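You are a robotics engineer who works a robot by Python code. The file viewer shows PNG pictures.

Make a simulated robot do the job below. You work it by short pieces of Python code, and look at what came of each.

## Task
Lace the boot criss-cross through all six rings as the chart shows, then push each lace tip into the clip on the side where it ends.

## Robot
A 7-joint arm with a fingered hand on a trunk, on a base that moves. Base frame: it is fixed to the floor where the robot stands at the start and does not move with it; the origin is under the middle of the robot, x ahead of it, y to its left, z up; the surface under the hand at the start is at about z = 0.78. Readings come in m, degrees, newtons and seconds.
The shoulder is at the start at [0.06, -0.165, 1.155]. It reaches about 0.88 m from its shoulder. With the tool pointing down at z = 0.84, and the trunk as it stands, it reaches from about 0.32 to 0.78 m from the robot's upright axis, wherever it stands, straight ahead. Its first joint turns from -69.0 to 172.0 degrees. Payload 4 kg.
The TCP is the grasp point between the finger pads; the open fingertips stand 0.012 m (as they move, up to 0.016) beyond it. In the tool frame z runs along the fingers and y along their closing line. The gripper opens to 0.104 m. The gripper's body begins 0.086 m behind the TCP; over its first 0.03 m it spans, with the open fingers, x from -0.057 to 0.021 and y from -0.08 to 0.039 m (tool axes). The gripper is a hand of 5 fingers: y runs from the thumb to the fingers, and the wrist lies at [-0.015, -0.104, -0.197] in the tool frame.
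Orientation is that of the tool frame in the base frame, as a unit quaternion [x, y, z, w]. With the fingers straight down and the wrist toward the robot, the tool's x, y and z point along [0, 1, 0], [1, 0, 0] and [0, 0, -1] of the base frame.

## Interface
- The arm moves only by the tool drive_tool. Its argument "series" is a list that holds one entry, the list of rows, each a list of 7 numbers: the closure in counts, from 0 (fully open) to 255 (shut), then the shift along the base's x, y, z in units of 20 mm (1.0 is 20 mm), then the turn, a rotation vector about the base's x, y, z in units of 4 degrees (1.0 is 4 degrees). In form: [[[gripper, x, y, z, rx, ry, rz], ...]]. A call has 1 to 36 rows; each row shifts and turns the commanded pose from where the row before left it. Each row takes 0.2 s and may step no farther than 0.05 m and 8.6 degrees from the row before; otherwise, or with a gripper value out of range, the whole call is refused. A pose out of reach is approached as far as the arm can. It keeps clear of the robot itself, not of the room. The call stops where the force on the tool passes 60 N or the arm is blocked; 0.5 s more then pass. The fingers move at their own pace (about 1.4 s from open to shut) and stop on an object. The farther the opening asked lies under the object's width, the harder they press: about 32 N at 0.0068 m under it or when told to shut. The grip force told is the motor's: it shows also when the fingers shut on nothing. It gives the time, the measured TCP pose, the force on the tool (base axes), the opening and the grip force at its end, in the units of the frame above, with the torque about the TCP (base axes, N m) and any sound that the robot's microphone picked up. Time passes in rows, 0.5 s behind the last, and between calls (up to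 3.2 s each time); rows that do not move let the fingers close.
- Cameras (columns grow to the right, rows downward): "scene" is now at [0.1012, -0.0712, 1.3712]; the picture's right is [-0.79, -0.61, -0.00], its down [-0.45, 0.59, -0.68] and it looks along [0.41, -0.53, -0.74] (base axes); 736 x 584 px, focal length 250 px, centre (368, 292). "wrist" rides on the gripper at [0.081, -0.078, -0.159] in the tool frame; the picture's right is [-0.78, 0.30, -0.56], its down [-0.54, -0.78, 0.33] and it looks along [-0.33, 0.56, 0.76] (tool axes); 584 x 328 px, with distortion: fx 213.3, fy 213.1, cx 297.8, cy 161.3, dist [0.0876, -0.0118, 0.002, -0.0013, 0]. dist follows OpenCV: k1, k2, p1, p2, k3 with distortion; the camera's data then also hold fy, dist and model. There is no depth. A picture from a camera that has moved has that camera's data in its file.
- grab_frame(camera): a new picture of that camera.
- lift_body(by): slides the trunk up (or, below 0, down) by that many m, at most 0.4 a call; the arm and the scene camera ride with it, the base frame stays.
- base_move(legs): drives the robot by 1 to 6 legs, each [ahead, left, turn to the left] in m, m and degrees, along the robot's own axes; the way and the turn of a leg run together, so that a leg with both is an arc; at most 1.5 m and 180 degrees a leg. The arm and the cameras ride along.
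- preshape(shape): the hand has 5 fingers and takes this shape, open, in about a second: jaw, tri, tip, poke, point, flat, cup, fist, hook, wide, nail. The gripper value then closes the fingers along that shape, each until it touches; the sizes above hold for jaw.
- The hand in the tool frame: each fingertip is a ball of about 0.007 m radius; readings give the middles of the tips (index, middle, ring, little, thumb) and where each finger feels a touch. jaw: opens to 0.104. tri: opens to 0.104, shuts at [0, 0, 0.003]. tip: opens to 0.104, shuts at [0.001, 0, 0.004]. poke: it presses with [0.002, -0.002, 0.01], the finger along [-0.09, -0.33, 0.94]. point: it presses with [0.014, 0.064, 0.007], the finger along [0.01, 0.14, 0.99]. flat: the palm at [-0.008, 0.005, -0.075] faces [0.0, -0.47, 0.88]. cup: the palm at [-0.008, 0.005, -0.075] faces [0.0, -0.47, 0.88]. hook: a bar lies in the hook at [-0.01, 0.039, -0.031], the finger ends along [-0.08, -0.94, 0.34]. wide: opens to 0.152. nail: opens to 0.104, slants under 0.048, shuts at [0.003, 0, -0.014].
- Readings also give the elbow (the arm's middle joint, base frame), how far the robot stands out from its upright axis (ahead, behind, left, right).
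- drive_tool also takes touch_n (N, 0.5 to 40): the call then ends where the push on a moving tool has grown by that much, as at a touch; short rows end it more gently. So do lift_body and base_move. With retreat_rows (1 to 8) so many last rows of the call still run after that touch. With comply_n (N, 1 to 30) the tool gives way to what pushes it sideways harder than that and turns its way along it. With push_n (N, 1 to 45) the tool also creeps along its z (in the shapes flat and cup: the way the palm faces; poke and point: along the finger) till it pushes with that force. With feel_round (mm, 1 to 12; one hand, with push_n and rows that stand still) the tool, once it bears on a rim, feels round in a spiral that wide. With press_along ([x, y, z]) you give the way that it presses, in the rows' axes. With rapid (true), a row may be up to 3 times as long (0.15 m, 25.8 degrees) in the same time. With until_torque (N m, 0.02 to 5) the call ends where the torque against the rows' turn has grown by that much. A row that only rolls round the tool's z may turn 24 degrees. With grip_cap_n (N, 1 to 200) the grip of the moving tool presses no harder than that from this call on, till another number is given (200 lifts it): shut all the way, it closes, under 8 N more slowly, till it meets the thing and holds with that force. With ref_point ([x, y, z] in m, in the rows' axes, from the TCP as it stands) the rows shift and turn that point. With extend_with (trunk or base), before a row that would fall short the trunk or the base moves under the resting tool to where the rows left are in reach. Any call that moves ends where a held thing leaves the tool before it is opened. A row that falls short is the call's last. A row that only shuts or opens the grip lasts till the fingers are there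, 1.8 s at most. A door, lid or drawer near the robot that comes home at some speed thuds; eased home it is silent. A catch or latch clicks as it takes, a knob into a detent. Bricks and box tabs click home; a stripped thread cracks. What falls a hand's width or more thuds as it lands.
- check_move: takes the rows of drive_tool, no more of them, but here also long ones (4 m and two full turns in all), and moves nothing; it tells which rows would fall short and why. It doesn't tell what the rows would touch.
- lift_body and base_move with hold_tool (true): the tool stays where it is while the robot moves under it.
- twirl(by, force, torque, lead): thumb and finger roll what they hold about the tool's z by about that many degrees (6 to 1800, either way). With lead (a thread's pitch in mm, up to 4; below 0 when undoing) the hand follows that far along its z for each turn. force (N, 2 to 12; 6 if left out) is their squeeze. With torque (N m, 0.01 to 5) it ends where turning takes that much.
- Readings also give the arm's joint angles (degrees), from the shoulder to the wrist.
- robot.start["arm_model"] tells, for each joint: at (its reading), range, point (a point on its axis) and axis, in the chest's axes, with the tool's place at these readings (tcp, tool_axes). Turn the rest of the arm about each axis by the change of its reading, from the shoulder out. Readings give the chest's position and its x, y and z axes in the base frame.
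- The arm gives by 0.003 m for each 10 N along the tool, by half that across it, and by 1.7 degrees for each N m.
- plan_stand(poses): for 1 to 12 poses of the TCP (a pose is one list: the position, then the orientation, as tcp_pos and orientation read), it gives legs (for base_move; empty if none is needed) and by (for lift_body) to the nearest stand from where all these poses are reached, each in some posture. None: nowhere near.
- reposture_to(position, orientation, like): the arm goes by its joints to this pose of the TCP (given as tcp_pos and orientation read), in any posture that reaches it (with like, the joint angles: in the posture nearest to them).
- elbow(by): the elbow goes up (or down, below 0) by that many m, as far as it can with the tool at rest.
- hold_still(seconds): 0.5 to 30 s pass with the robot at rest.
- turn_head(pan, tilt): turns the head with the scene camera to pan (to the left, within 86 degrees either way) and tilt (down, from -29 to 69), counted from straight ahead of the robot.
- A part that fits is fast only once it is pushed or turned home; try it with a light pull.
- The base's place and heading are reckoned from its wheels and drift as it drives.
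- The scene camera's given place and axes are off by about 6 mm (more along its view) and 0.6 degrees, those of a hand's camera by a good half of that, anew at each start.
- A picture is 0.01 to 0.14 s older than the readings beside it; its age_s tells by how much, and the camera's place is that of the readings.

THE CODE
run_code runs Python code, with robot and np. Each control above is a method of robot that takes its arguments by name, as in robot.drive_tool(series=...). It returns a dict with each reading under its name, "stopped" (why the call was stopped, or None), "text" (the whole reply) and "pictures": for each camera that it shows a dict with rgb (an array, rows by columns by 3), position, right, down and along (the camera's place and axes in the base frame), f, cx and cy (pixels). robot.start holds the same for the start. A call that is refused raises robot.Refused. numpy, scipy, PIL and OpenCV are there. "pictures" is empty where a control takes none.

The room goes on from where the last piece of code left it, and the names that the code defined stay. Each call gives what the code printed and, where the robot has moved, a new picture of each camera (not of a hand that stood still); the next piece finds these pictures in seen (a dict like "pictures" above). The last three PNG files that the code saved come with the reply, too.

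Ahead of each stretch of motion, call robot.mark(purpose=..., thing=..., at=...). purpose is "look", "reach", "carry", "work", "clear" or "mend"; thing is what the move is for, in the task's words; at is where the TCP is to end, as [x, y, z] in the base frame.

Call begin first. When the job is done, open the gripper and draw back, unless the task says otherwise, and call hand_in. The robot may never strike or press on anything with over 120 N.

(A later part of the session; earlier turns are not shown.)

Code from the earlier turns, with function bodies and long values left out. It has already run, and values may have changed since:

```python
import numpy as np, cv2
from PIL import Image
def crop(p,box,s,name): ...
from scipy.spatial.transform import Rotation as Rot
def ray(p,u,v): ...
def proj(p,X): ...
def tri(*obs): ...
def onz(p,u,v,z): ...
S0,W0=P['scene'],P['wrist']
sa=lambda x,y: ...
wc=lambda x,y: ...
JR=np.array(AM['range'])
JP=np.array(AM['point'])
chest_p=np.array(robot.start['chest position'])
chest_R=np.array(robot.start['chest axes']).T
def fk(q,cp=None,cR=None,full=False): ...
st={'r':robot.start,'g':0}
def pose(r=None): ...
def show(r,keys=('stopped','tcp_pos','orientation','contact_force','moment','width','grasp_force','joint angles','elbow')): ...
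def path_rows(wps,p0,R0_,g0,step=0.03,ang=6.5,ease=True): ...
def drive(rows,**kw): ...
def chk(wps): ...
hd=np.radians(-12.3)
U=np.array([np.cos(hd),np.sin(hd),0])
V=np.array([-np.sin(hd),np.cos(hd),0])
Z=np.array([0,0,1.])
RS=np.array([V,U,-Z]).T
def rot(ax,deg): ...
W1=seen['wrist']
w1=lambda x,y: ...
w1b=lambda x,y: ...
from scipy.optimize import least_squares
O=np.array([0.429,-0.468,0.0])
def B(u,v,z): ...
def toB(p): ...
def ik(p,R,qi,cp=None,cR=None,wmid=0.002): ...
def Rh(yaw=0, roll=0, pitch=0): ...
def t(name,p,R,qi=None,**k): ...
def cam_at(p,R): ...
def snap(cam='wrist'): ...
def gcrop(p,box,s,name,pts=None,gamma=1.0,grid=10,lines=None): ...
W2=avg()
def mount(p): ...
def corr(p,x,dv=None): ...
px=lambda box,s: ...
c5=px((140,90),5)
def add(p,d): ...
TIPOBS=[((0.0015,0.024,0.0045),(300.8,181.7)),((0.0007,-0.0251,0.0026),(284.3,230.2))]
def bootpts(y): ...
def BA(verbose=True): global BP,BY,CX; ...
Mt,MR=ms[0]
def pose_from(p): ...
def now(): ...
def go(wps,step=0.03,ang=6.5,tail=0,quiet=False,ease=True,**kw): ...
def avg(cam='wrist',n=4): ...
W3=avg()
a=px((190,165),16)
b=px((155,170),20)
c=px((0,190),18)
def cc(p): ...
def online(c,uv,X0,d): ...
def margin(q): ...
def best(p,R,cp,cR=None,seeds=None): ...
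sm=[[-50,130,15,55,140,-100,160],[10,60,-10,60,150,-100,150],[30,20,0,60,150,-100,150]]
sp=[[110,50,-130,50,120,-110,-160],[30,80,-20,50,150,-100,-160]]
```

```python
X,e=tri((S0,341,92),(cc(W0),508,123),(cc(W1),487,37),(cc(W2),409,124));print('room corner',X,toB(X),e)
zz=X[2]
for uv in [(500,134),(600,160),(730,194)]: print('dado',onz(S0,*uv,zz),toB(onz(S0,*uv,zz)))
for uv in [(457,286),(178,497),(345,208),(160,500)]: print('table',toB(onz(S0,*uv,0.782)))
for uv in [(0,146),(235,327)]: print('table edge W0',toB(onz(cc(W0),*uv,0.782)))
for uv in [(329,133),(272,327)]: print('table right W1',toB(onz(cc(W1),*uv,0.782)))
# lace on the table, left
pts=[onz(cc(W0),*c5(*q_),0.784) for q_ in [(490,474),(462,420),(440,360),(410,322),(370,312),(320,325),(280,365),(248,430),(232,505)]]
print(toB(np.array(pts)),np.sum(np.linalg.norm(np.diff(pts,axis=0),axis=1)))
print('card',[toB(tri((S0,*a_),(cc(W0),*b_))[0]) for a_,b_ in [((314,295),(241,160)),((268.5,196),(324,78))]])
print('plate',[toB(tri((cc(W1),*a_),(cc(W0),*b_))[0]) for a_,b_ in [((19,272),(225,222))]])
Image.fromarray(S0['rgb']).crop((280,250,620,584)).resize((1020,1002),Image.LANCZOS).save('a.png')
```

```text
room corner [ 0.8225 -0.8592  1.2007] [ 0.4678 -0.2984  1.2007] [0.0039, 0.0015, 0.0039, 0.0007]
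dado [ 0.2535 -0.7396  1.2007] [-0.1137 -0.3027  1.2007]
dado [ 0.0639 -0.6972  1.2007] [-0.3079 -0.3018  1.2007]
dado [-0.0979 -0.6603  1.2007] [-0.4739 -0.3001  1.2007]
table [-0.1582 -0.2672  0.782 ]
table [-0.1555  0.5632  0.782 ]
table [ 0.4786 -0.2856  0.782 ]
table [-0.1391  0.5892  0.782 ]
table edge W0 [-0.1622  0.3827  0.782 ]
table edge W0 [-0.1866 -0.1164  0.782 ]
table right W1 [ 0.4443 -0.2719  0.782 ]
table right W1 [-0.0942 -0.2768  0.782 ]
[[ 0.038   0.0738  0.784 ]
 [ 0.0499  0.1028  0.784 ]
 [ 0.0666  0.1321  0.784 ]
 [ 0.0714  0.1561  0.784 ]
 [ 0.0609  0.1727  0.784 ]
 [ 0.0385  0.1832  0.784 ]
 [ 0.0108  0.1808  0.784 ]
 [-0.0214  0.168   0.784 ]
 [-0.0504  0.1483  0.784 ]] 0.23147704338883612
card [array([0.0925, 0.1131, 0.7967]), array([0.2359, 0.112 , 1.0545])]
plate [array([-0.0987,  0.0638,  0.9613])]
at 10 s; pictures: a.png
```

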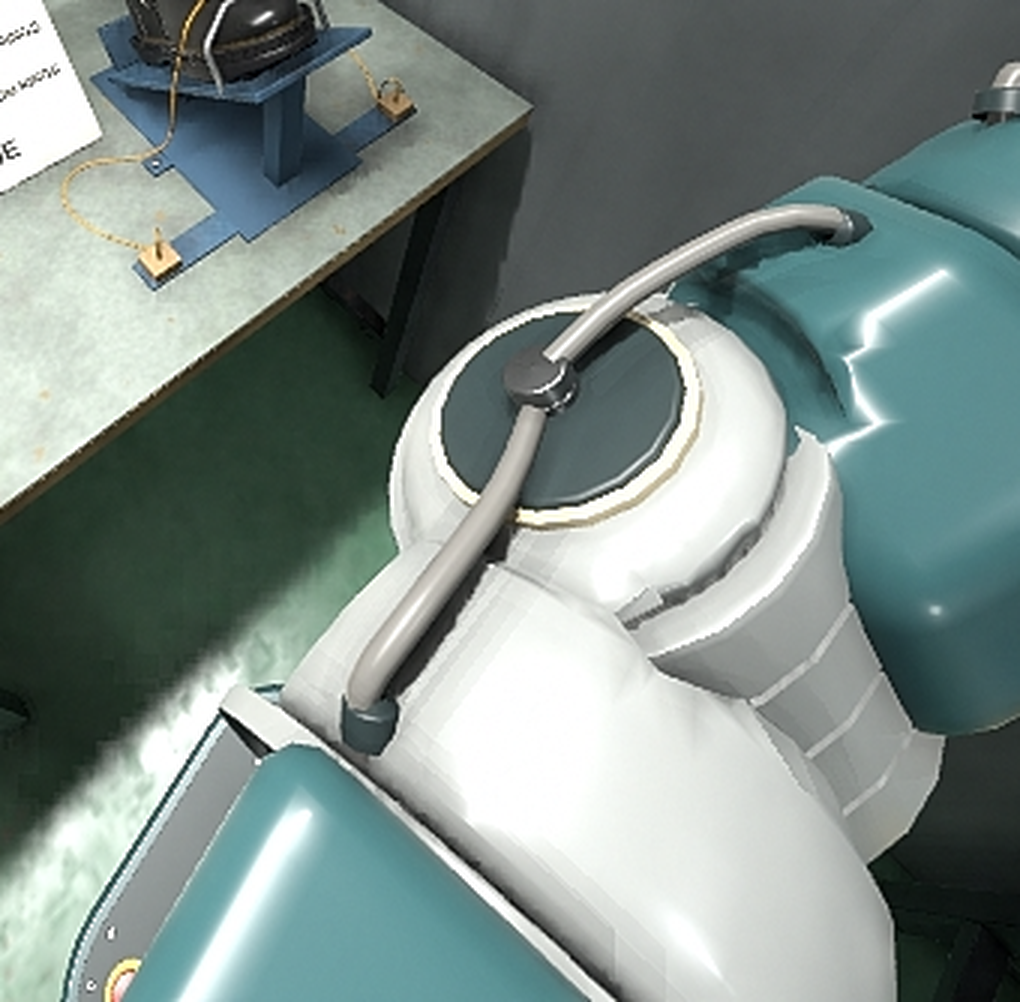

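```python
def stand(du,dv,dz,h):
    R=rot(Z,h);base=np.array([0,0,0.])+du*U+dv*V
    return base+R@chest_p+dz*Z,R@chest_R
def ik2(p,R,qi,cp,cR,vmin=-0.19):
    def f(q):
        t_,Rq,pts,_=fk(q,cp,cR,True)
        m=np.minimum(q-JR[:,0],JR[:,1]-q)
        return np.r_[(t_-p)*30,Rot.from_matrix(Rq@R.T).as_rotvec()*6,0.03*np.exp(-m/15),5*max(0,vmin-toB(pts[3])[1]),2e-5*(q-qi)]
    s=least_squares(f,np.clip(qi,JR[:,0]+1,JR[:,1]-1),bounds=(JR[:,0],JR[:,1]),x_scale=50,max_nfev=60)
    t_,Rq,pts,_=fk(s.x,cp,cR,True)
    return s.x,np.linalg.norm(t_-p),np.degrees(Rot.from_matrix(Rq@R.T).magnitude()),pts
for dz in (0.1,0.2):
  for du,dv,h in ((0,-0.08,0),(0.04,-0.08,0),(0.08,-0.08,0),(0.06,-0.04,-12),(0.06,-0.12,10)):
    cp,cR=stand(du,dv,dz,h);print('dz',dz,du,dv,h,'shoulder',toB(cp+cR@JP[1]).round(2))
    for nm,p_,R_ in (('R1 p0',B(.026,-.01,.985),Rh(180,10,0)),('R3 p-20',B(.086,-.01,.985),Rh(180,10,-20)),('R3 out',B(.086,-.036,.985),Rh(180,-20,-10))):
        q,e,a_,pts=ik2(p_,R_,np.array([77,52,-99,69,107,-101,-152.]),cp,cR)
        print('   ',nm,np.round(q),round(e,3),round(a_,1),'m',round(margin(q)),toB(pts[3]).round(2))
```

```text
dz 0.1 0 -0.08 0 shoulder [-0.43  0.14  1.26]
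    R1 p0 [ 103.   50. -128.   68.  116. -105. -154.] 0.0 0.0 m 10 [-0.15 -0.06  1.29]
    R3 p-20 [ 100.   55. -117.   74.  100.  -94. -151.] 0.0 0.0 m 21 [-0.17 -0.08  1.28]
    R3 out [  68.   57.  -60.   52.   95. -115. -172.] 0.009 3.7 m 0 [-0.18 -0.09  1.19]
dz 0.1 0.04 -0.08 0 shoulder [-0.39  0.14  1.26]
    R1 p0 [ 106.   57. -128.   80.  114. -104. -148.] 0.0 0.0 m 11 [-0.14 -0.09  1.3 ]
    R3 p-20 [ 103.   62. -118.   85.   99.  -94. -145.] 0.0 0.0 m 21 [-0.15 -0.11  1.29]
    R3 out [  65.   62.  -60.   61.  100. -115. -172.] 0.0 0.1 m 0 [-0.17 -0.12  1.19]
dz 0.1 0.08 -0.08 0 shoulder [-0.35  0.14  1.26]
    R1 p0 [ 108.   63. -128.   91.  112. -104. -142.] 0.0 0.0 m 11 [-0.12 -0.12  1.29]
    R3 p-20 [ 104.   67. -118.   95.   97.  -94. -140.] 0.0 0.0 m 21 [-0.14 -0.13  1.28]
    R3 out [  75.   72.  -81.   73.  112. -106. -170.] 0.0 0.0 m 2 [-0.16 -0.15  1.23]
dz 0.1 0.06 -0.04 -12 shoulder [-0.4   0.16  1.26]
    R1 p0 [ 103.   44. -128.   75.  115. -103. -153.] 0.0 0.0 m 12 [-0.15 -0.06  1.3 ]
    R3 p-20 [ 101.   49. -117.   80.  100.  -93. -150.] 0.0 0.0 m 22 [-0.16 -0.08  1.29]
    R3 out [  72.   51.  -66.   58.   97. -115. -172.] 0.008 3.6 m 0 [-0.18 -0.09  1.19]
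dz 0.1 0.06 -0.12 10 shoulder [-0.34  0.12  1.26]
    R1 p0 [ 109.   73. -127.   93.  111. -105. -138.] 0.0 0.0 m 10 [-0.12 -0.14  1.28]
    R3 p-20 [ 105.   77. -117.   97.   96.  -96. -137.] 0.0 0.0 m 19 [-0.13 -0.15  1.27]
    R3 out [  65.   82.  -72.   77.  114. -103. -166.] 0.0 0.0 m 6 [-0.15 -0.17  1.23]
dz 0.2 0 -0.08 0 shoulder [-0.43  0.14  1.36]
    R1 p0 [  86.   48. -119.   60.  110.  -99. -156.] 0.0 0.0 m 16 [-0.14 -0.05  1.33]
    R3 p-20 [  84.   53. -109.   67.   95.  -86. -152.] 0.0 0.0 m 20 [-0.16 -0.07  1.32]
    R3 out [  57.   54.  -56.   52.   90. -105. -172.] 0.018 7.5 m 0 [-0.19 -0.08  1.25]
dz 0.2 0.04 -0.08 0 shoulder [-0.39  0.14  1.36]
    R1 p0 [  87.   54. -119.   73.  108.  -96. -150.] 0.0 0.0 m 19 [-0.12 -0.08  1.34]
    R3 p-20 [  85.   59. -109.   79.   93.  -85. -146.] 0.0 0.0 m 26 [-0.14 -0.1   1.33]
    R3 out [  48.   58.  -48.   59.   90. -107. -172.] 0.009 4.1 m 0 [-0.17 -0.1   1.24]
dz 0.2 0.08 -0.08 0 shoulder [-0.35  0.14  1.36]
    R1 p0 [  88.   60. -119.   84.  106.  -95. -144.] 0.0 0.0 m 20 [-0.11 -0.1   1.34]
    R3 p-20 [  84.   65. -109.   90.   90.  -85. -141.] 0.0 0.0 m 30 [-0.12 -0.12  1.33]
    R3 out [  38.   61.  -37.   68.   90. -109. -172.] 0.003 1.2 m 0 [-0.17 -0.12  1.23]
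dz 0.2 0.06 -0.04 -12 shoulder [-0.4   0.16  1.36]
    R1 p0 [  87.   42. -120.   67.  108.  -98. -155.] 0.0 0.0 m 17 [-0.13 -0.05  1.33]
    R3 p-20 [  85.   47. -110.   74.   93.  -86. -151.] 0.0 0.0 m 21 [-0.15 -0.07  1.33]
    R3 out [  60.   48.  -62.   57.   90. -106. -172.] 0.017 7.4 m 0 [-0.18 -0.08  1.24]
dz 0.2 0.06 -0.12 10 shoulder [-0.34  0.12  1.36]
    R1 p0 [  86.   69. -117.   86.  107.  -95. -141.] 0.0 0.0 m 20 [-0.1  -0.12  1.34]
    R3 p-20 [  82.   73. -106.   92.   91.  -85. -138.] 0.0 0.0 m 30 [-0.11 -0.14  1.33]
    R3 out [  28.   71.  -36.   70.  101. -101. -171.] 0.0 0.0 m 1 [-0.15 -0.15  1.26]
at 10 s; pictures: none, as the robot has not moved
```

```python
def rebase():
    global O,U,V,RS,hd
    O=np.array([BY[0],BY[1],0]);hd=BY[3];U=np.array([np.cos(hd),np.sin(hd),0]);V=np.array([-np.sin(hd),np.cos(hd),0]);RS=np.array([V,U,-Z]).T
rebase();ZF=BY[2]
def toolray(u,v):
    c=cc(W3);o,d=ray(c,u,v);t_,R=c['tool'];return R.T@(o-t_),R.T@d
def ontool(u,v,ax,val):
    o,d=toolray(u,v);return o+d*(val-o[ax])/d[ax]
for n,uv,x in (('idx DIP',(306,166),0.009),('idx PIP',(322,149),0.011),('thumb IP',(285,237.5),0.011),('mid DIP',(321.5,194),-0.001)):
    print(n,ontool(*uv,0,x))
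a6=px((170,40),6);b6=px((140,55),6)
for n,p2,p1 in (('top fl',(792,265),(530,236)),('top fr',(812,525),(726,378)),('bot fl',(666,243),(506,285)),('bot fr',(708,503),(685,413)),('top bl',(866,122),(608,136))):
    X,e=tri((cc(W2),*a6(*p2)),(cc(W1),*b6(*p1)));print(n,toB(X),e)
L=[[B(u,v,ZF) for u in np.linspace(-0.005,0.105,6)] for v in (-0.03,-0.008,0.008,0.03)]
gcrop(W2,(140,60,290,245),6,'a.png',gamma=0.6,lines=[proj(cc(W2),l) for l in L])
gcrop(W1,(150,85,275,215),8,'b.png',gamma=0.7,lines=[proj(cc(W1),l) for l in L])
S3=avg('scene');gcrop(S3,(305,290,430,385),8,'c.png',gamma=0.7)
```

```text
idx DIP [ 0.009   0.0317 -0.0116]
idx PIP [ 0.011   0.04   -0.0339]
thumb IP [ 0.011  -0.037  -0.0217]
mid DIP [-0.001   0.0018 -0.0334]
top fl [0.1166 0.0242 1.0242] [0.0005, 0.0005]
top fr [ 0.1168 -0.0237  1.0247] [0.0008, 0.0008]
bot fl [0.1174 0.0241 1.0055] [0.0009, 0.0009]
bot fr [ 0.1158 -0.0218  1.007 ] [0.0008, 0.0008]
top bl [0.1529 0.0243 1.0246] [0.0005, 0.0005]
at 10 s; pictures: a.png, b.png, c.png
```

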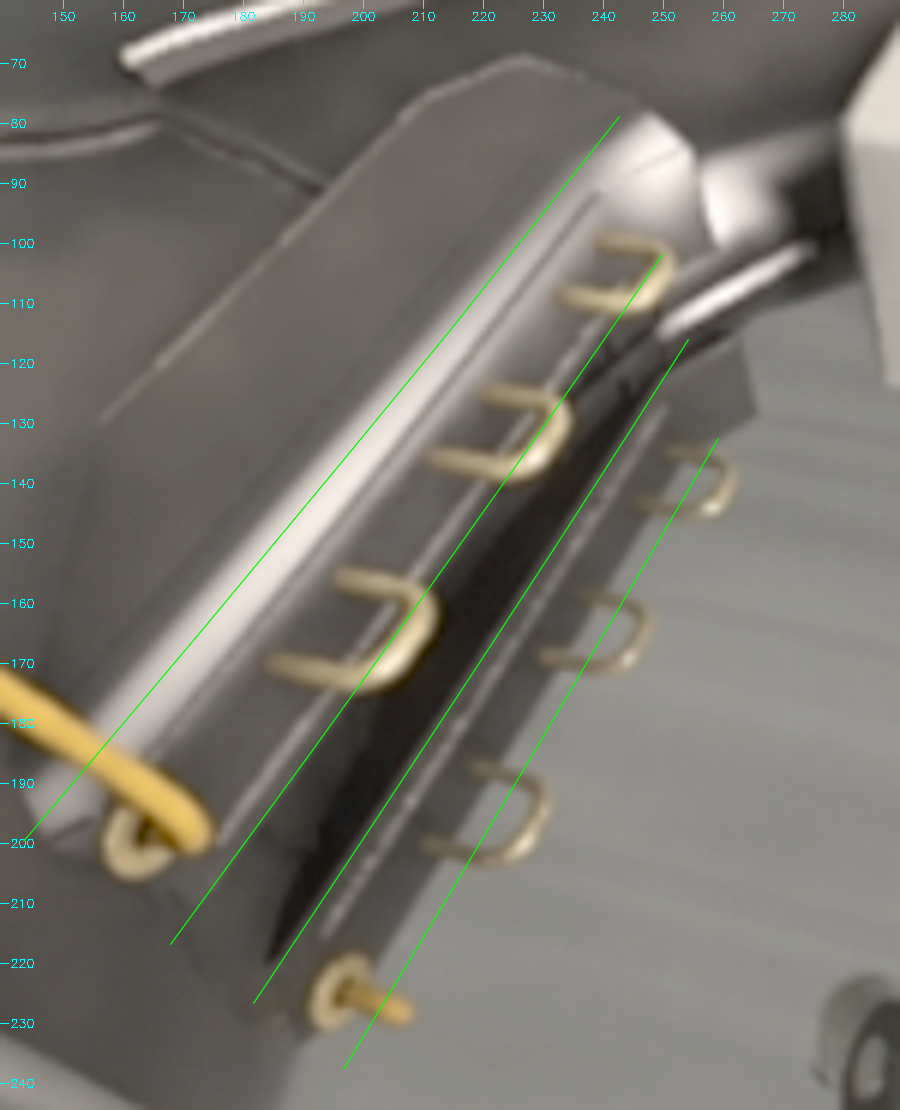

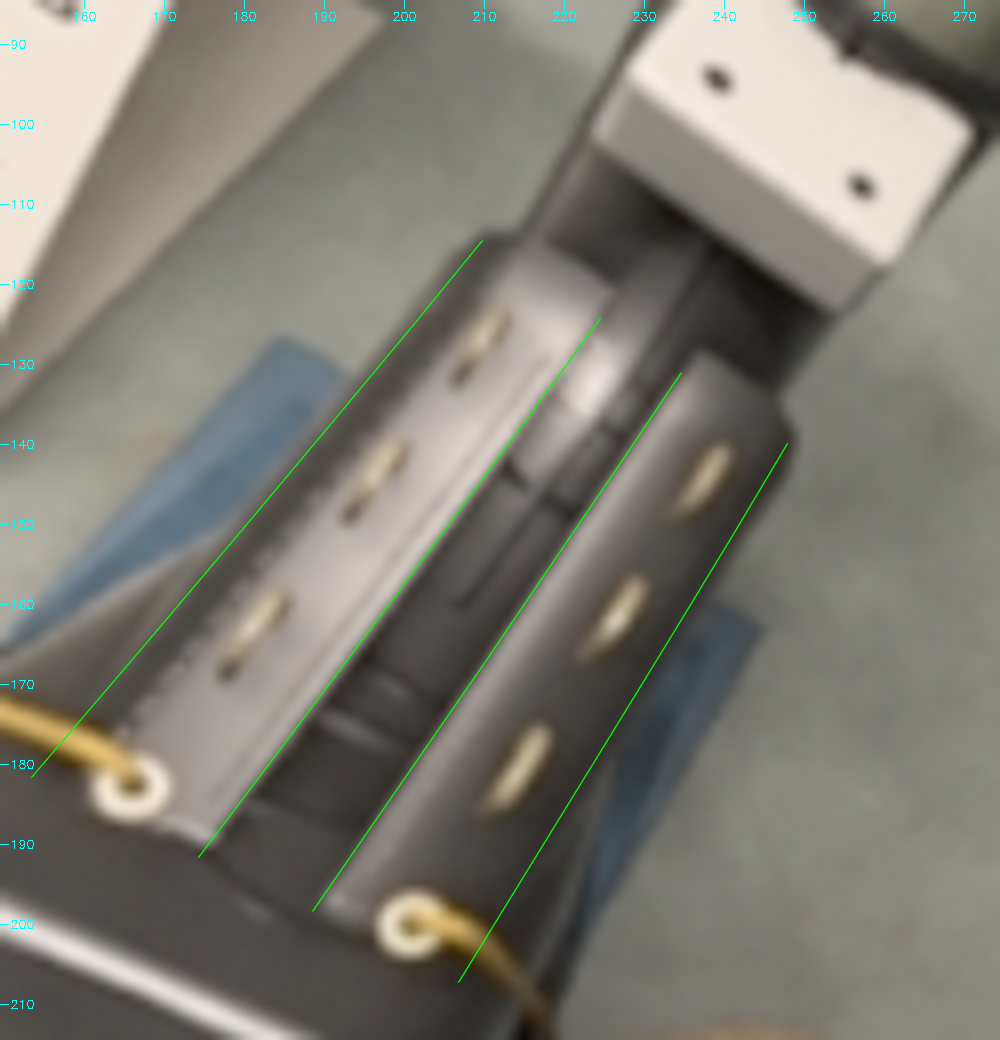

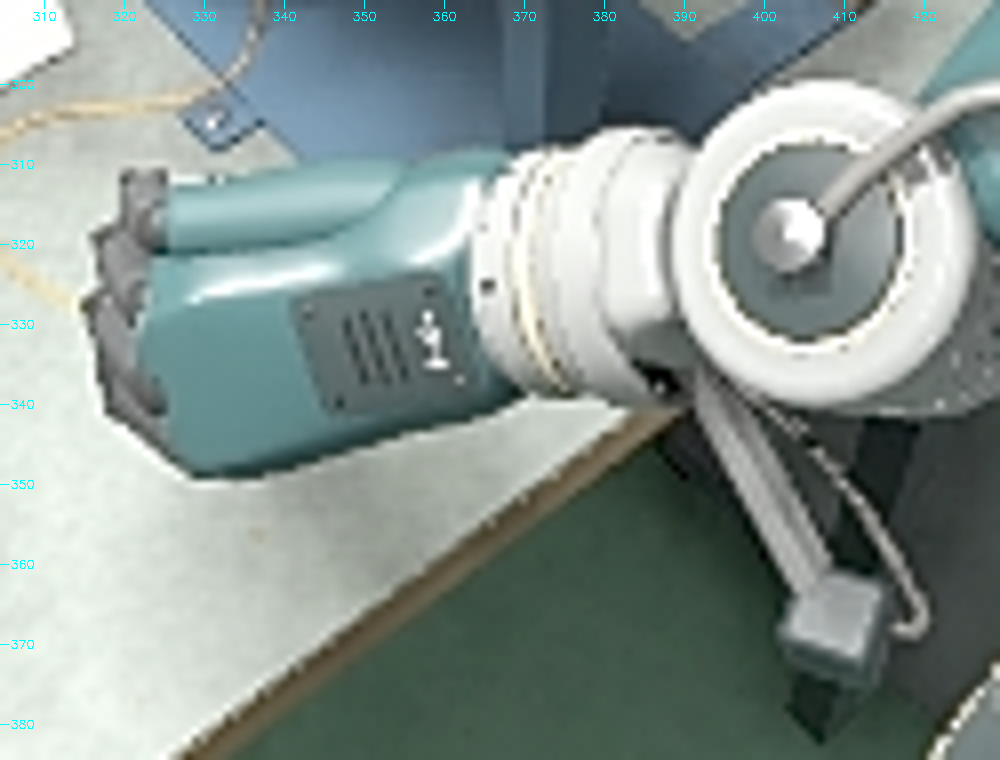

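```python
PC=np.array([0.001,0,0.0036])   # pinch centre in the tool frame (tip shape)
def at(pt,R,pc=None): return np.array(pt)-R@(PC if pc is None else pc)
hL=BP['bL_h'].copy();hL[2]=0.7987
Rp=Rh(80,-75);gp=hL+0.0162*Z
wps=[(at(gp-0.022*Rp[:,2]+0.008*Z,Rp),Rp,200),(at(gp,Rp),Rp,200)]
print(chk(wps),toB(wps[1][0]+Rp@Mt))
robot.mark(purpose='reach',thing='left lace tip',at=list(wps[1][0]))
r=go(wps,step=0.012,ang=4,tail=2,touch_n=None) if False else go(wps,step=0.012,ang=4,tail=2)
W4=avg();t_,R_=pose_from(W4);print('err',(t_-wps[1][0])*1000,np.degrees(Rot.from_matrix(R_@Rp.T).as_rotvec()),r['fingertips'])
c=cc(W4);tips=t_+W4['tips'][[0,4]]@R_.T
gcrop(W4,(250,160,330,245),12,'a.png',gamma=0.7,pts=proj(c,np.vstack([tips,gp,hL,hL+0.0195*Z])),grid=5)
```

```text
every row is in reach
fingertips at the last pose, as now bent (base frame): [[0.399, -0.286, 0.816], [0.347, -0.29, 0.838], [0.342, -0.292, 0.856], [0.338, -0.291, 0.868], [0.383, -0.324, 0.817]] [-0.2626  0.1031  0.78  ]
{'stopped': None, 'tcp_pos': [0.3901, -0.3034, 0.8177], 'orientation': [0.153, 0.781, -0.118, 0.594], 'contact_force': [-0.2, 0.4, -0.3], 'moment': [-0.01, 0.02, -0.01], 'width': 0.0217, 'grasp_force': 0.1, 'joint angles': [25.7, 88.8, -92.2, 126.1, -80.0, -52.1, 59.9], 'elbow': [0.0702, -0.5037, 1.1305]}
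{'mean force': [-0.08, -0.12, -0.21], "joints allow a turn about the tool's z of": [240.0, -140.0]}
err [ 0.8224 -0.5336  0.7209] [-0.1885  0.3283  0.1943] [[-0.0003, 0.0176, 0.0039], [-0.009, -0.0041, -0.0472], [-0.0249, -0.0072, -0.0544], [-0.0362, -0.0083, -0.0619], [0.0008, -0.0189, 0.0036]]
at 13 s; pictures: scene, wrist, a.png
```

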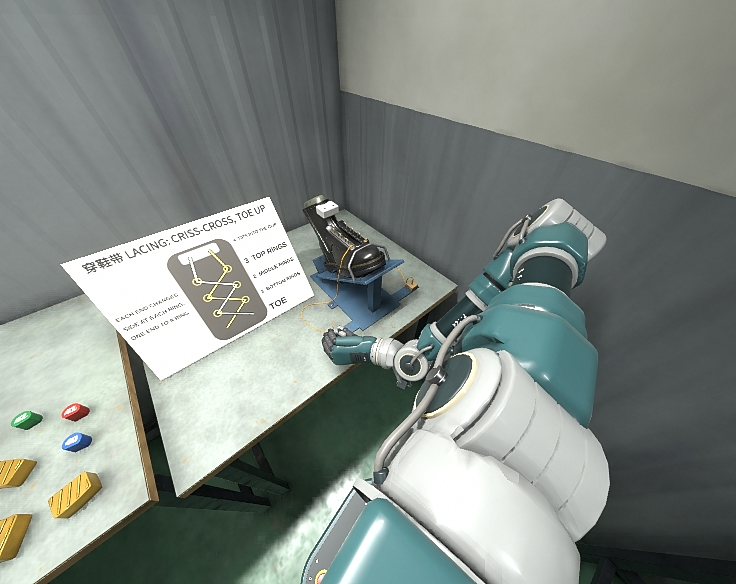

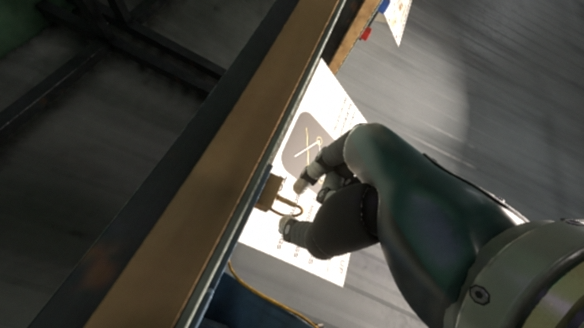

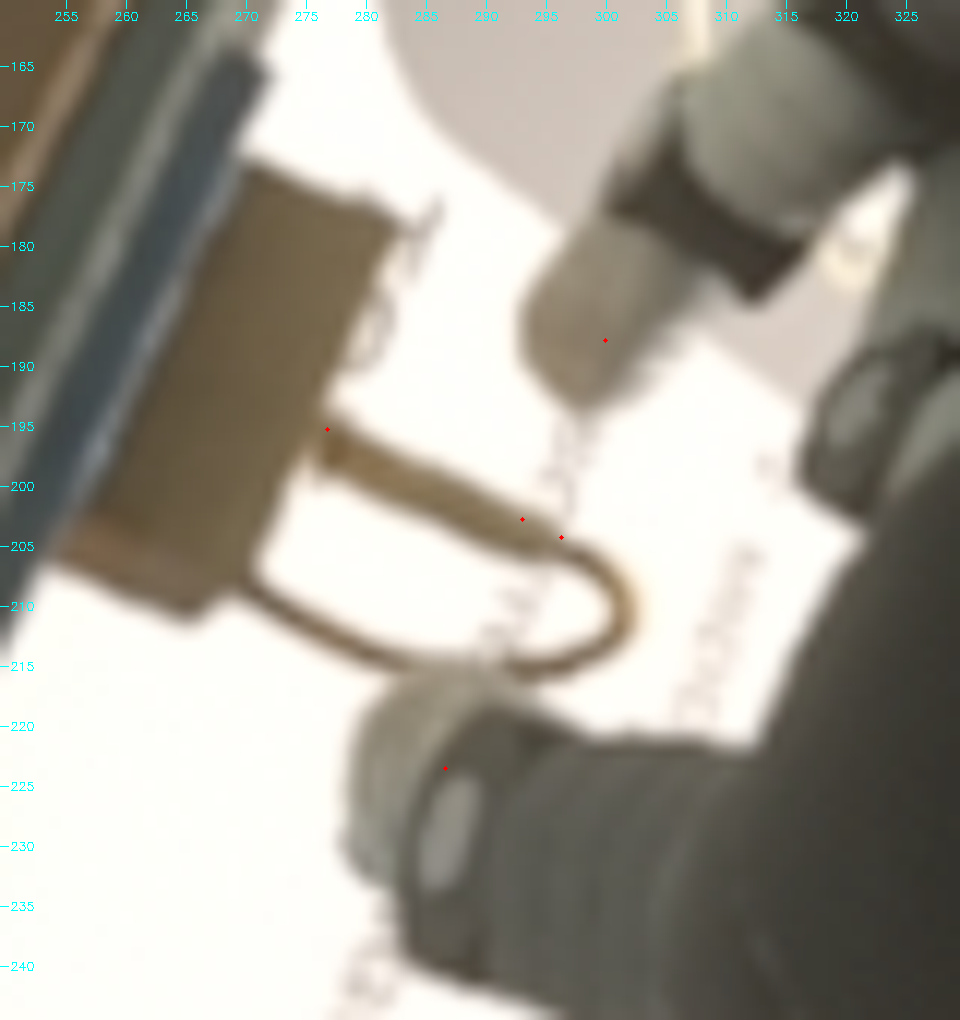

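```python
a=px((250,160),12);a3=px((190,165),16)
add(W4,{'bL_nl':a(400,226),'bL_h':a(322,441)+(0.6,),'aL_top':a(556,541)+(0.5,),'bL_nr':a(222,600)+(1.0,)})
add(W3,{'aL_top':a3(770,619)+(0.5,)})
TIPOBS+= [((-0.0003,0.0176,0.0039),(299.4,187.0)),((0.0008,-0.0189,0.0036),(286.4,223.4))]
s=BA();rebase();ZF=BY[2]
for k in ('bL_h','aL_top','bL_nl','bL_nr','bL_fl','bL_fr'): print(k,toB(BP[k]))
t_,R_=pose_from(W4)
for k in ('bL_h','aL_top'): print(k,'in tool',R_.T@(BP[k]-t_))
print(s.fun.round(1)[-90:])
```

```text
rms 0.7046396737624451 mount mm [1.1178 1.0879 0.0908] [-0.1398  0.0783 -0.1752] sd [0.7569 0.62   0.8372]
boot [ 0.4319 -0.467   0.9796 -0.2174  0.0257  0.0301  0.0199  0.0117  0.0116  0.0004  0.1254  0.0136  0.0471  0.0202] -12.454810360981373 sd mm [0.5 0.5 0.7 3.8 0.3 0.2 0.2 0.2 0.2 0.3 0.8 0.2 0.4 0.2]
views [[-0.3 -0.1 -0.1  0.5  0.6 -0.2]
 [ 0.5  0.1  0.2  0.4 -0.8 -0. ]
 [ 0.  -0.3 -0.1 -1.1 -0.3 -0.5]
 [-0.2 -0.3 -0.3 -0.3  0.1  0. ]
 [-0.1  0.7  0.2  0.2  0.1 -0.1]]
bL_h [-0.0735  0.1495  0.799 ]
aL_top [-0.074   0.1499  0.8186]
bL_nl [-0.0863  0.1636  0.7973]
bL_nr [-0.0879  0.1353  0.7977]
bL_fl [-0.0594  0.1632  0.7982]
bL_fr [-0.0595  0.1363  0.7975]
bL_h in tool [0.0169 0.0003 0.0081]
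aL_top in tool [-0.0018  0.0005  0.0024]
[-0.3  0.3 -0.1 -1.   0.1 -0.7 -1.8 -0.5  1.   0.3  0.3 -0.1  0.4  1.2 -1.4 -0.1  0.6  0.1  0.9 -0.4  0.1 -0.1 -0.3  0.2  0.5  0.4  0.1  0.4 -0.8  0.5 -0.4
 -0.   0.1 -0.   0.1 -0.3  0.  -0.3  0.9 -0.7 -0.8  0.1 -0.1  0.2  2.6 -1.  -2.  -0.7  0.5  0.4  0.5  1.3 -0.2 -0.1  0.4  0.4  0.  -0.4  0.2 -0.5 -0.6 -0.2
 -0.2  1.3  0.3  0.6  0.1 -0.7 -0.2 -0.4 -0.8 -0.8 -0.1  1.7  0.6  0.3  0.5 -0.1  0.3 -0.6 -0.  -0.8 -0.2 -0.4 -0.2  0.1  0.   0.1  0.1 -0.1]
at 13 s; pictures: none, as the robot has not moved
```

```python
PC=np.array([0.0004,0,0.0037])
def row(g,d=(0,0,0),rv=(0,0,0)): return [float(g)]+[float(x)/0.02 for x in d]+[float(x)/4 for x in rv]
def fing(r):
    print('tips',r['fingertips'][0],r['fingertips'][4],{k:v for k,v in r.items() if 'touch' in k or 'feel' in k})
r=drive([row(220,(0,0,-0.001)),row(255),row(255)],grip_cap_n=14);show(r);fing(r);print(r['text'])
W5=avg();gcrop(W5,(250,160,330,245),12,'a.png',gamma=0.7,grid=5)
```

```text
{'stopped': None, 'tcp_pos': [0.3869, -0.3035, 0.8153], 'orientation': [0.152, 0.782, -0.118, 0.593], 'contact_force': [-4.9, 1.7, 0.4], 'moment': [0.03, 0.01, -0.03], 'width': 0.0003, 'grasp_force': 14.0, 'joint angles': [25.4, 88.7, -92.4, 126.0, -80.4, -52.3, 60.1], 'elbow': [0.0694, -0.5048, 1.1296]}
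{'mean force': [-4.07, 1.28, 0.67], "joints allow a turn about the tool's z of": [240.0, -140.0]}
tips [0.0016, 0.0027, 0.0029] [-0.002, -0.0014, 0.0016] {}
time_s: 15.0
tcp_pos: [0.3869, -0.3035, 0.8153]
orientation: [0.152, 0.782, -0.118, 0.593]
contact_force: [-4.9, 1.7, 0.4]
mean force: [-4.07, 1.28, 0.67]
moment: [0.03, 0.01, -0.03]
width: 0.0003
grasp_force: 14.0
shape: tip
fingertips: [[0.0016, 0.0027, 0.0029], [-0.0075, -0.0041, -0.0551], [-0.0253, -0.0069, -0.0621], [-0.0355, -0.0081, -0.0676], [-0.002, -0.0014, 0.0016]]
joint angles: [25.4, 88.7, -92.4, 126.0, -80.4, -52.3, 60.1]
elbow: [0.0694, -0.5048, 1.1296]
joints allow a turn about the tool's z of: [240.0, -140.0]
trunk travel left (down, up): [-0.65, 0.26]
robot x, y, heading: [0.0018, -0.0003, 0.1]
stands out: [0.4, 0.24, 0.24, 0.576]
chest position: [-0.0002, -0.0027, 1.1555]
chest axes: [[1.0, -0.0001, 0.0], [0.0001, 1.0, 0.0034], [0.0, -0.0034, 1.0]]
head pan, tilt: [-52.4, 47.3]
at 15 s; pictures: scene, wrist, a.png
```

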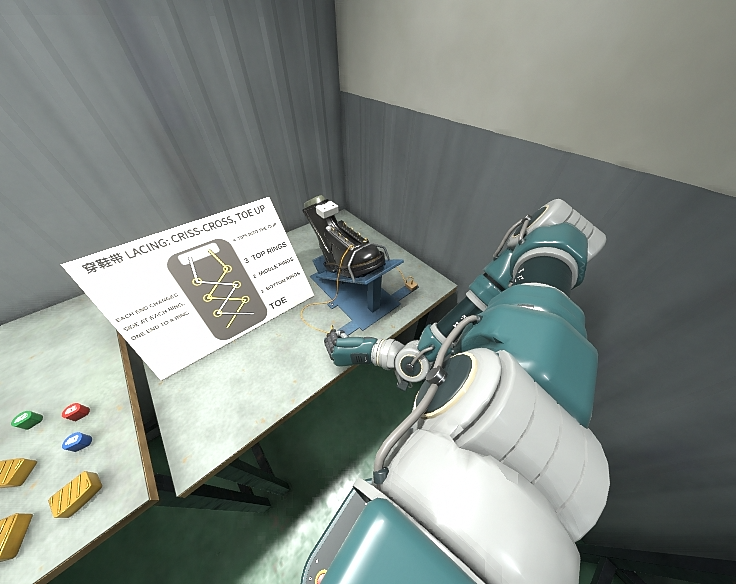

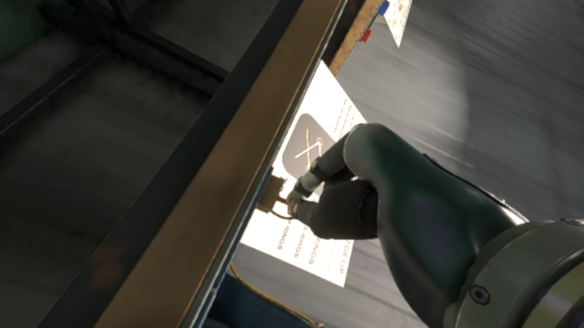

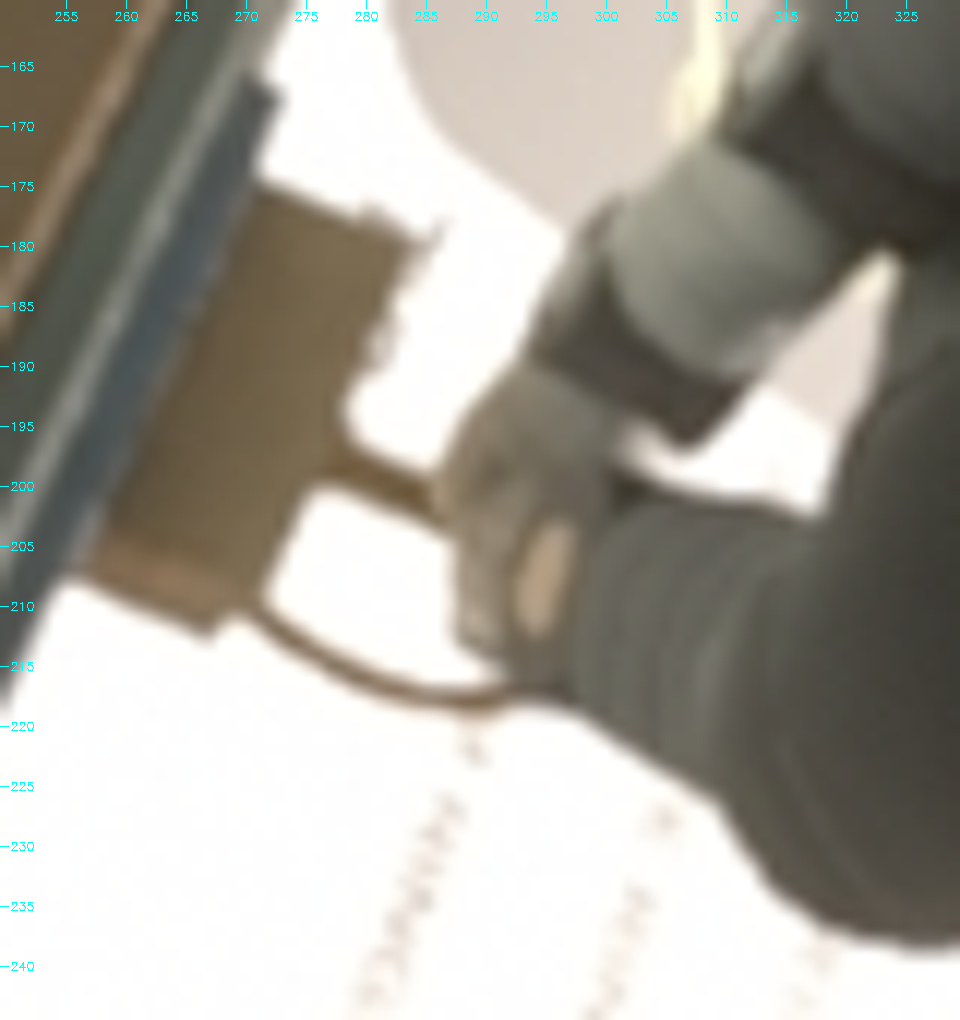

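```python
t_,R_=pose_from(W5);t4,R4=pose_from(W4)
print('moved',R_.T@(t_-t4)*1000,np.degrees(Rot.from_matrix(R4.T@R_).as_rotvec()))
for k in ('bL_h','aL_top'): print(k,'in tool',R_.T@(BP[k]-t_))
print('force tool',R_.T@np.array(st['r']['mean force']))
print(st['r'].keys())
c=cc(W5);tips=t_+W5['tips'][[0,4]]@R_.T
gcrop(W5,(265,180,320,230),18,'a.png',gamma=1.0,pts=proj(c,np.vstack([tips,BP['bL_h'],BP['aL_top']])),grid=5)
S5=avg('scene',6);gcrop(S5,(310,320,370,375),16,'b.png',gamma=0.8)
```

```text
moved [ 3.0046  1.1573 -3.1621] [-0.1975  0.1622 -0.0281]
bL_h in tool [ 0.0139 -0.0009  0.0113]
aL_top in tool [-0.0048 -0.0006  0.0056]
force tool [ 0.4847 -0.3418 -4.2779]
dict_keys(['stopped', 'text', 'time_s', 'tcp_pos', 'orientation', 'contact_force', 'mean force', 'moment', 'width', 'grasp_force', 'shape', 'fingertips', 'joint angles', 'elbow', "joints allow a turn about the tool's z of", 'trunk travel left (down, up)', 'robot x, y, heading', 'stands out', 'chest position', 'chest axes', 'head pan, tilt', 'pictures'])
at 15 s; pictures: a.png, b.png
```

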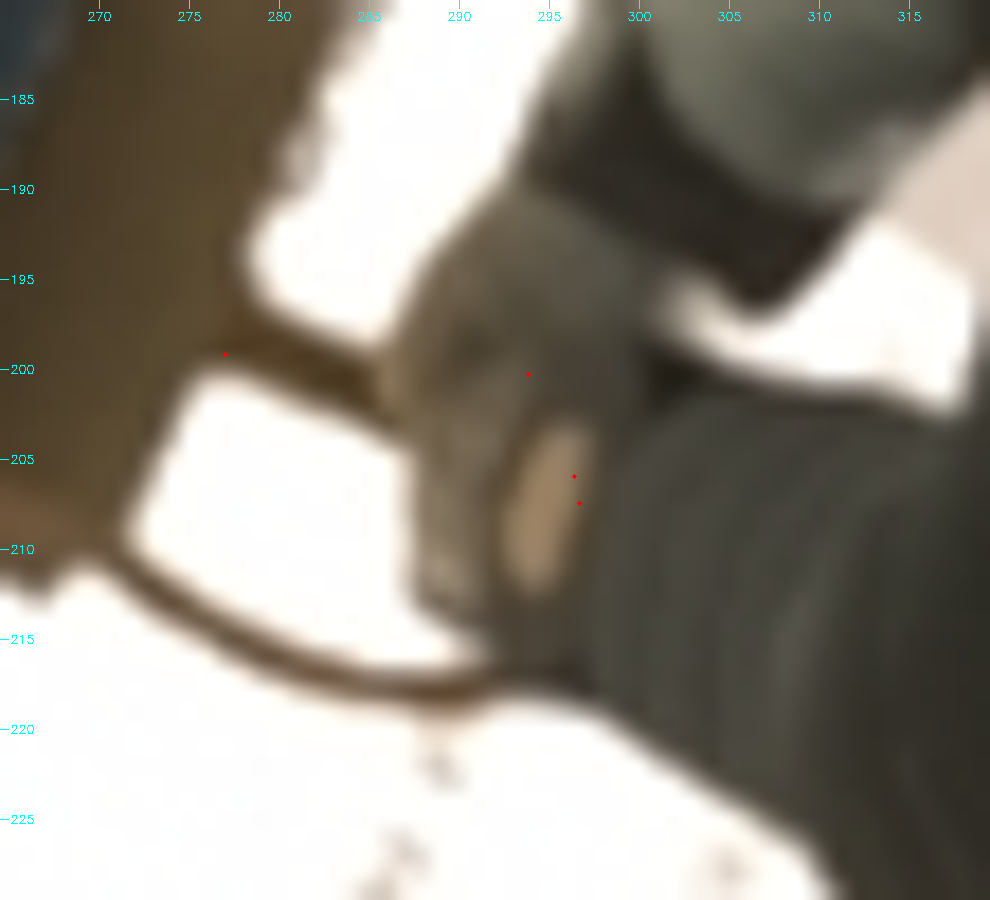

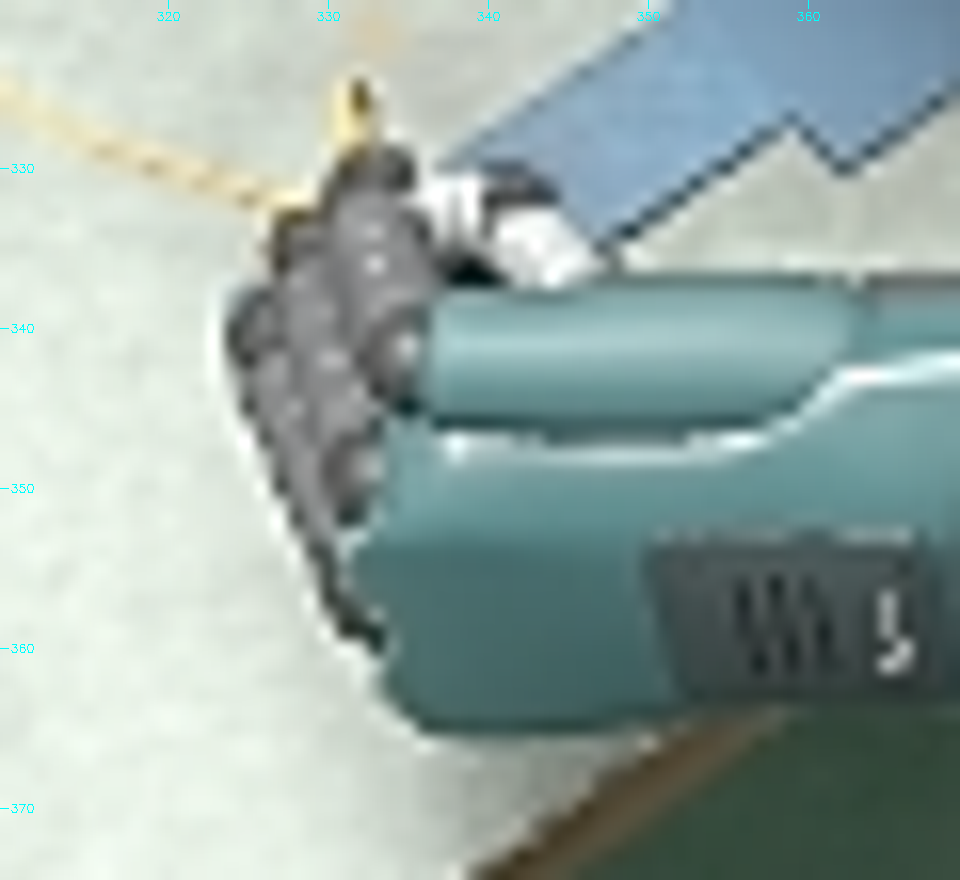

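```python
axL=(BP['aL_top']-BP['bL_h']);axL/=np.linalg.norm(axL)
gp=BP['aL_top']-0.004*axL
tgt=at(gp,Rp);print('step',(tgt-t_)*1000)
robot.mark(purpose='mend',thing='left lace tip',at=list(tgt))
r=drive([row(222)]);show(r);fing(r)
t6,R6=now();print('after opening',R6.T@(t6-t_)*1000,'to go',R6.T@(tgt-t6)*1000)
W6=avg();c=cc(W6);tips=t6+W6['tips'][[0,4]]@R6.T
gcrop(W6,(265,175,320,230),16,'a.png',gamma=1.0,pts=proj(c,np.vstack([tips,BP['bL_h'],BP['aL_top']])),grid=5)
```

```text
step [ 2.8027 -1.8568  0.5227]
{'stopped': None, 'tcp_pos': [0.3862, -0.302, 0.8156], 'orientation': [0.152, 0.782, -0.118, 0.593], 'contact_force': [0.8, 0.2, 0.7], 'moment': [0.01, 0.03, 0.01], 'width': 0.0151, 'grasp_force': 0.1, 'joint angles': [25.3, 88.6, -92.4, 126.1, -80.3, -52.4, 59.9], 'elbow': [0.0694, -0.5048, 1.1296]}
{'mean force': [-0.35, -0.07, -0.11], "joints allow a turn about the tool's z of": [240.0, -140.0]}
tips [0.0012, 0.0133, 0.0051] [-0.0001, -0.0146, 0.0026] {}
after opening [-0.5066 -0.7162 -0.3311] to go [-0.8762  0.0436  3.3661]
at 17 s; pictures: scene, wrist, a.png
```

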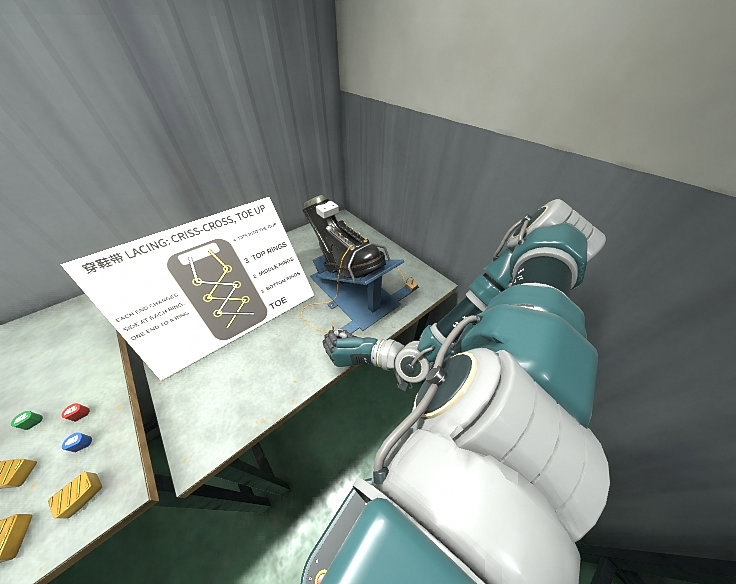

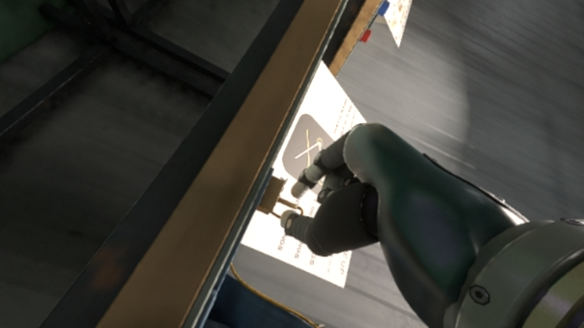

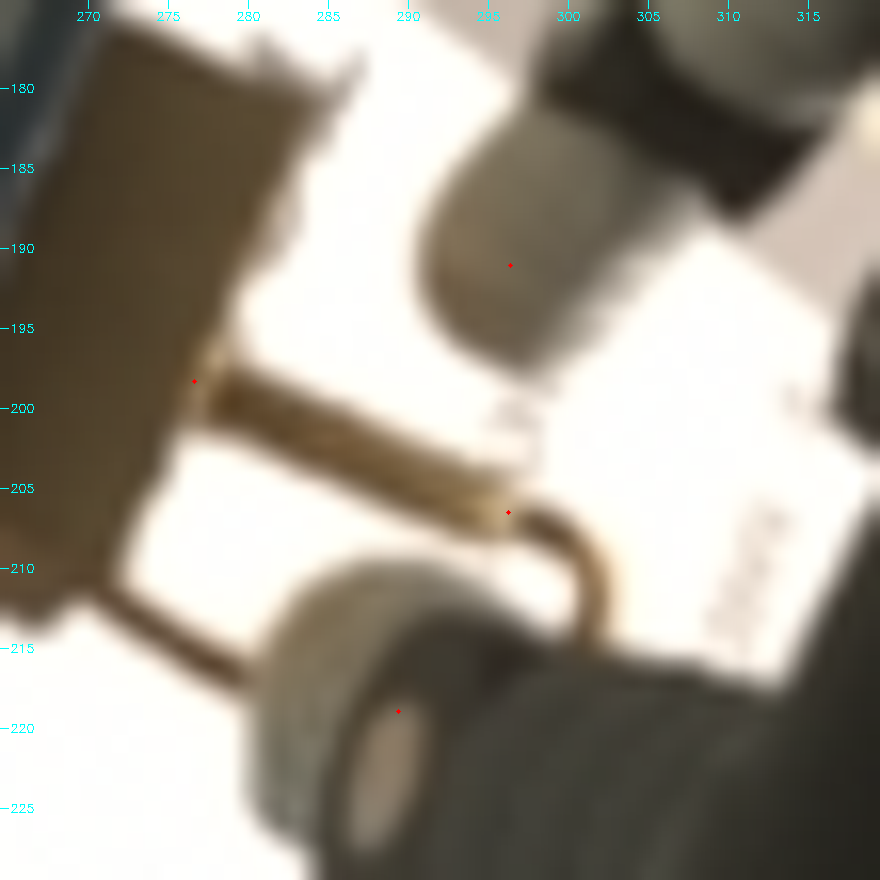

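```python
d=tgt-t6
r=drive([row(222,d*0.6),row(222,d*0.4),row(222)]);show(r);fing(r)
t7,R7=now();print('moved',R7.T@(t7-t6)*1000,'to go',R7.T@(tgt-t7)*1000,'reading-cam',(np.array(r['tcp_pos'])-t7)*1000)
W7=avg();c=cc(W7);tips=t7+W7['tips'][[0,4]]@R7.T
gcrop(W7,(265,175,320,230),16,'a.png',gamma=1.0,pts=proj(c,np.vstack([tips,BP['bL_h'],BP['aL_top']])),grid=5)
print([ (pose_from(snap())[0]*1000).round(2) for i in range(3)])
```

```text
{'stopped': None, 'tcp_pos': [0.3917, -0.3063, 0.816], 'orientation': [0.155, 0.78, -0.118, 0.595], 'contact_force': [1.3, 1.2, 0.1], 'moment': [0.04, -0.02, 0.0], 'width': 0.0151, 'grasp_force': 0.0, 'joint angles': [25.6, 88.4, -91.9, 125.4, -80.1, -52.2, 60.3], 'elbow': [0.0731, -0.5052, 1.1284]}
{"joints allow a turn about the tool's z of": [240.0, -140.0]}
tips [0.0012, 0.0133, 0.0051] [-0.0001, -0.0146, 0.0026] {}
moved [-3.0702  0.0528  6.5818] to go [ 2.2208  0.0071 -3.2091] reading-cam [-0.5655 -1.4449 -1.2887]
[array([ 392.27, -304.86,  817.29]), array([ 392.27, -304.86,  817.29]), array([ 392.27, -304.86,  817.29])]
at 18 s; pictures: scene, wrist, a.png
```

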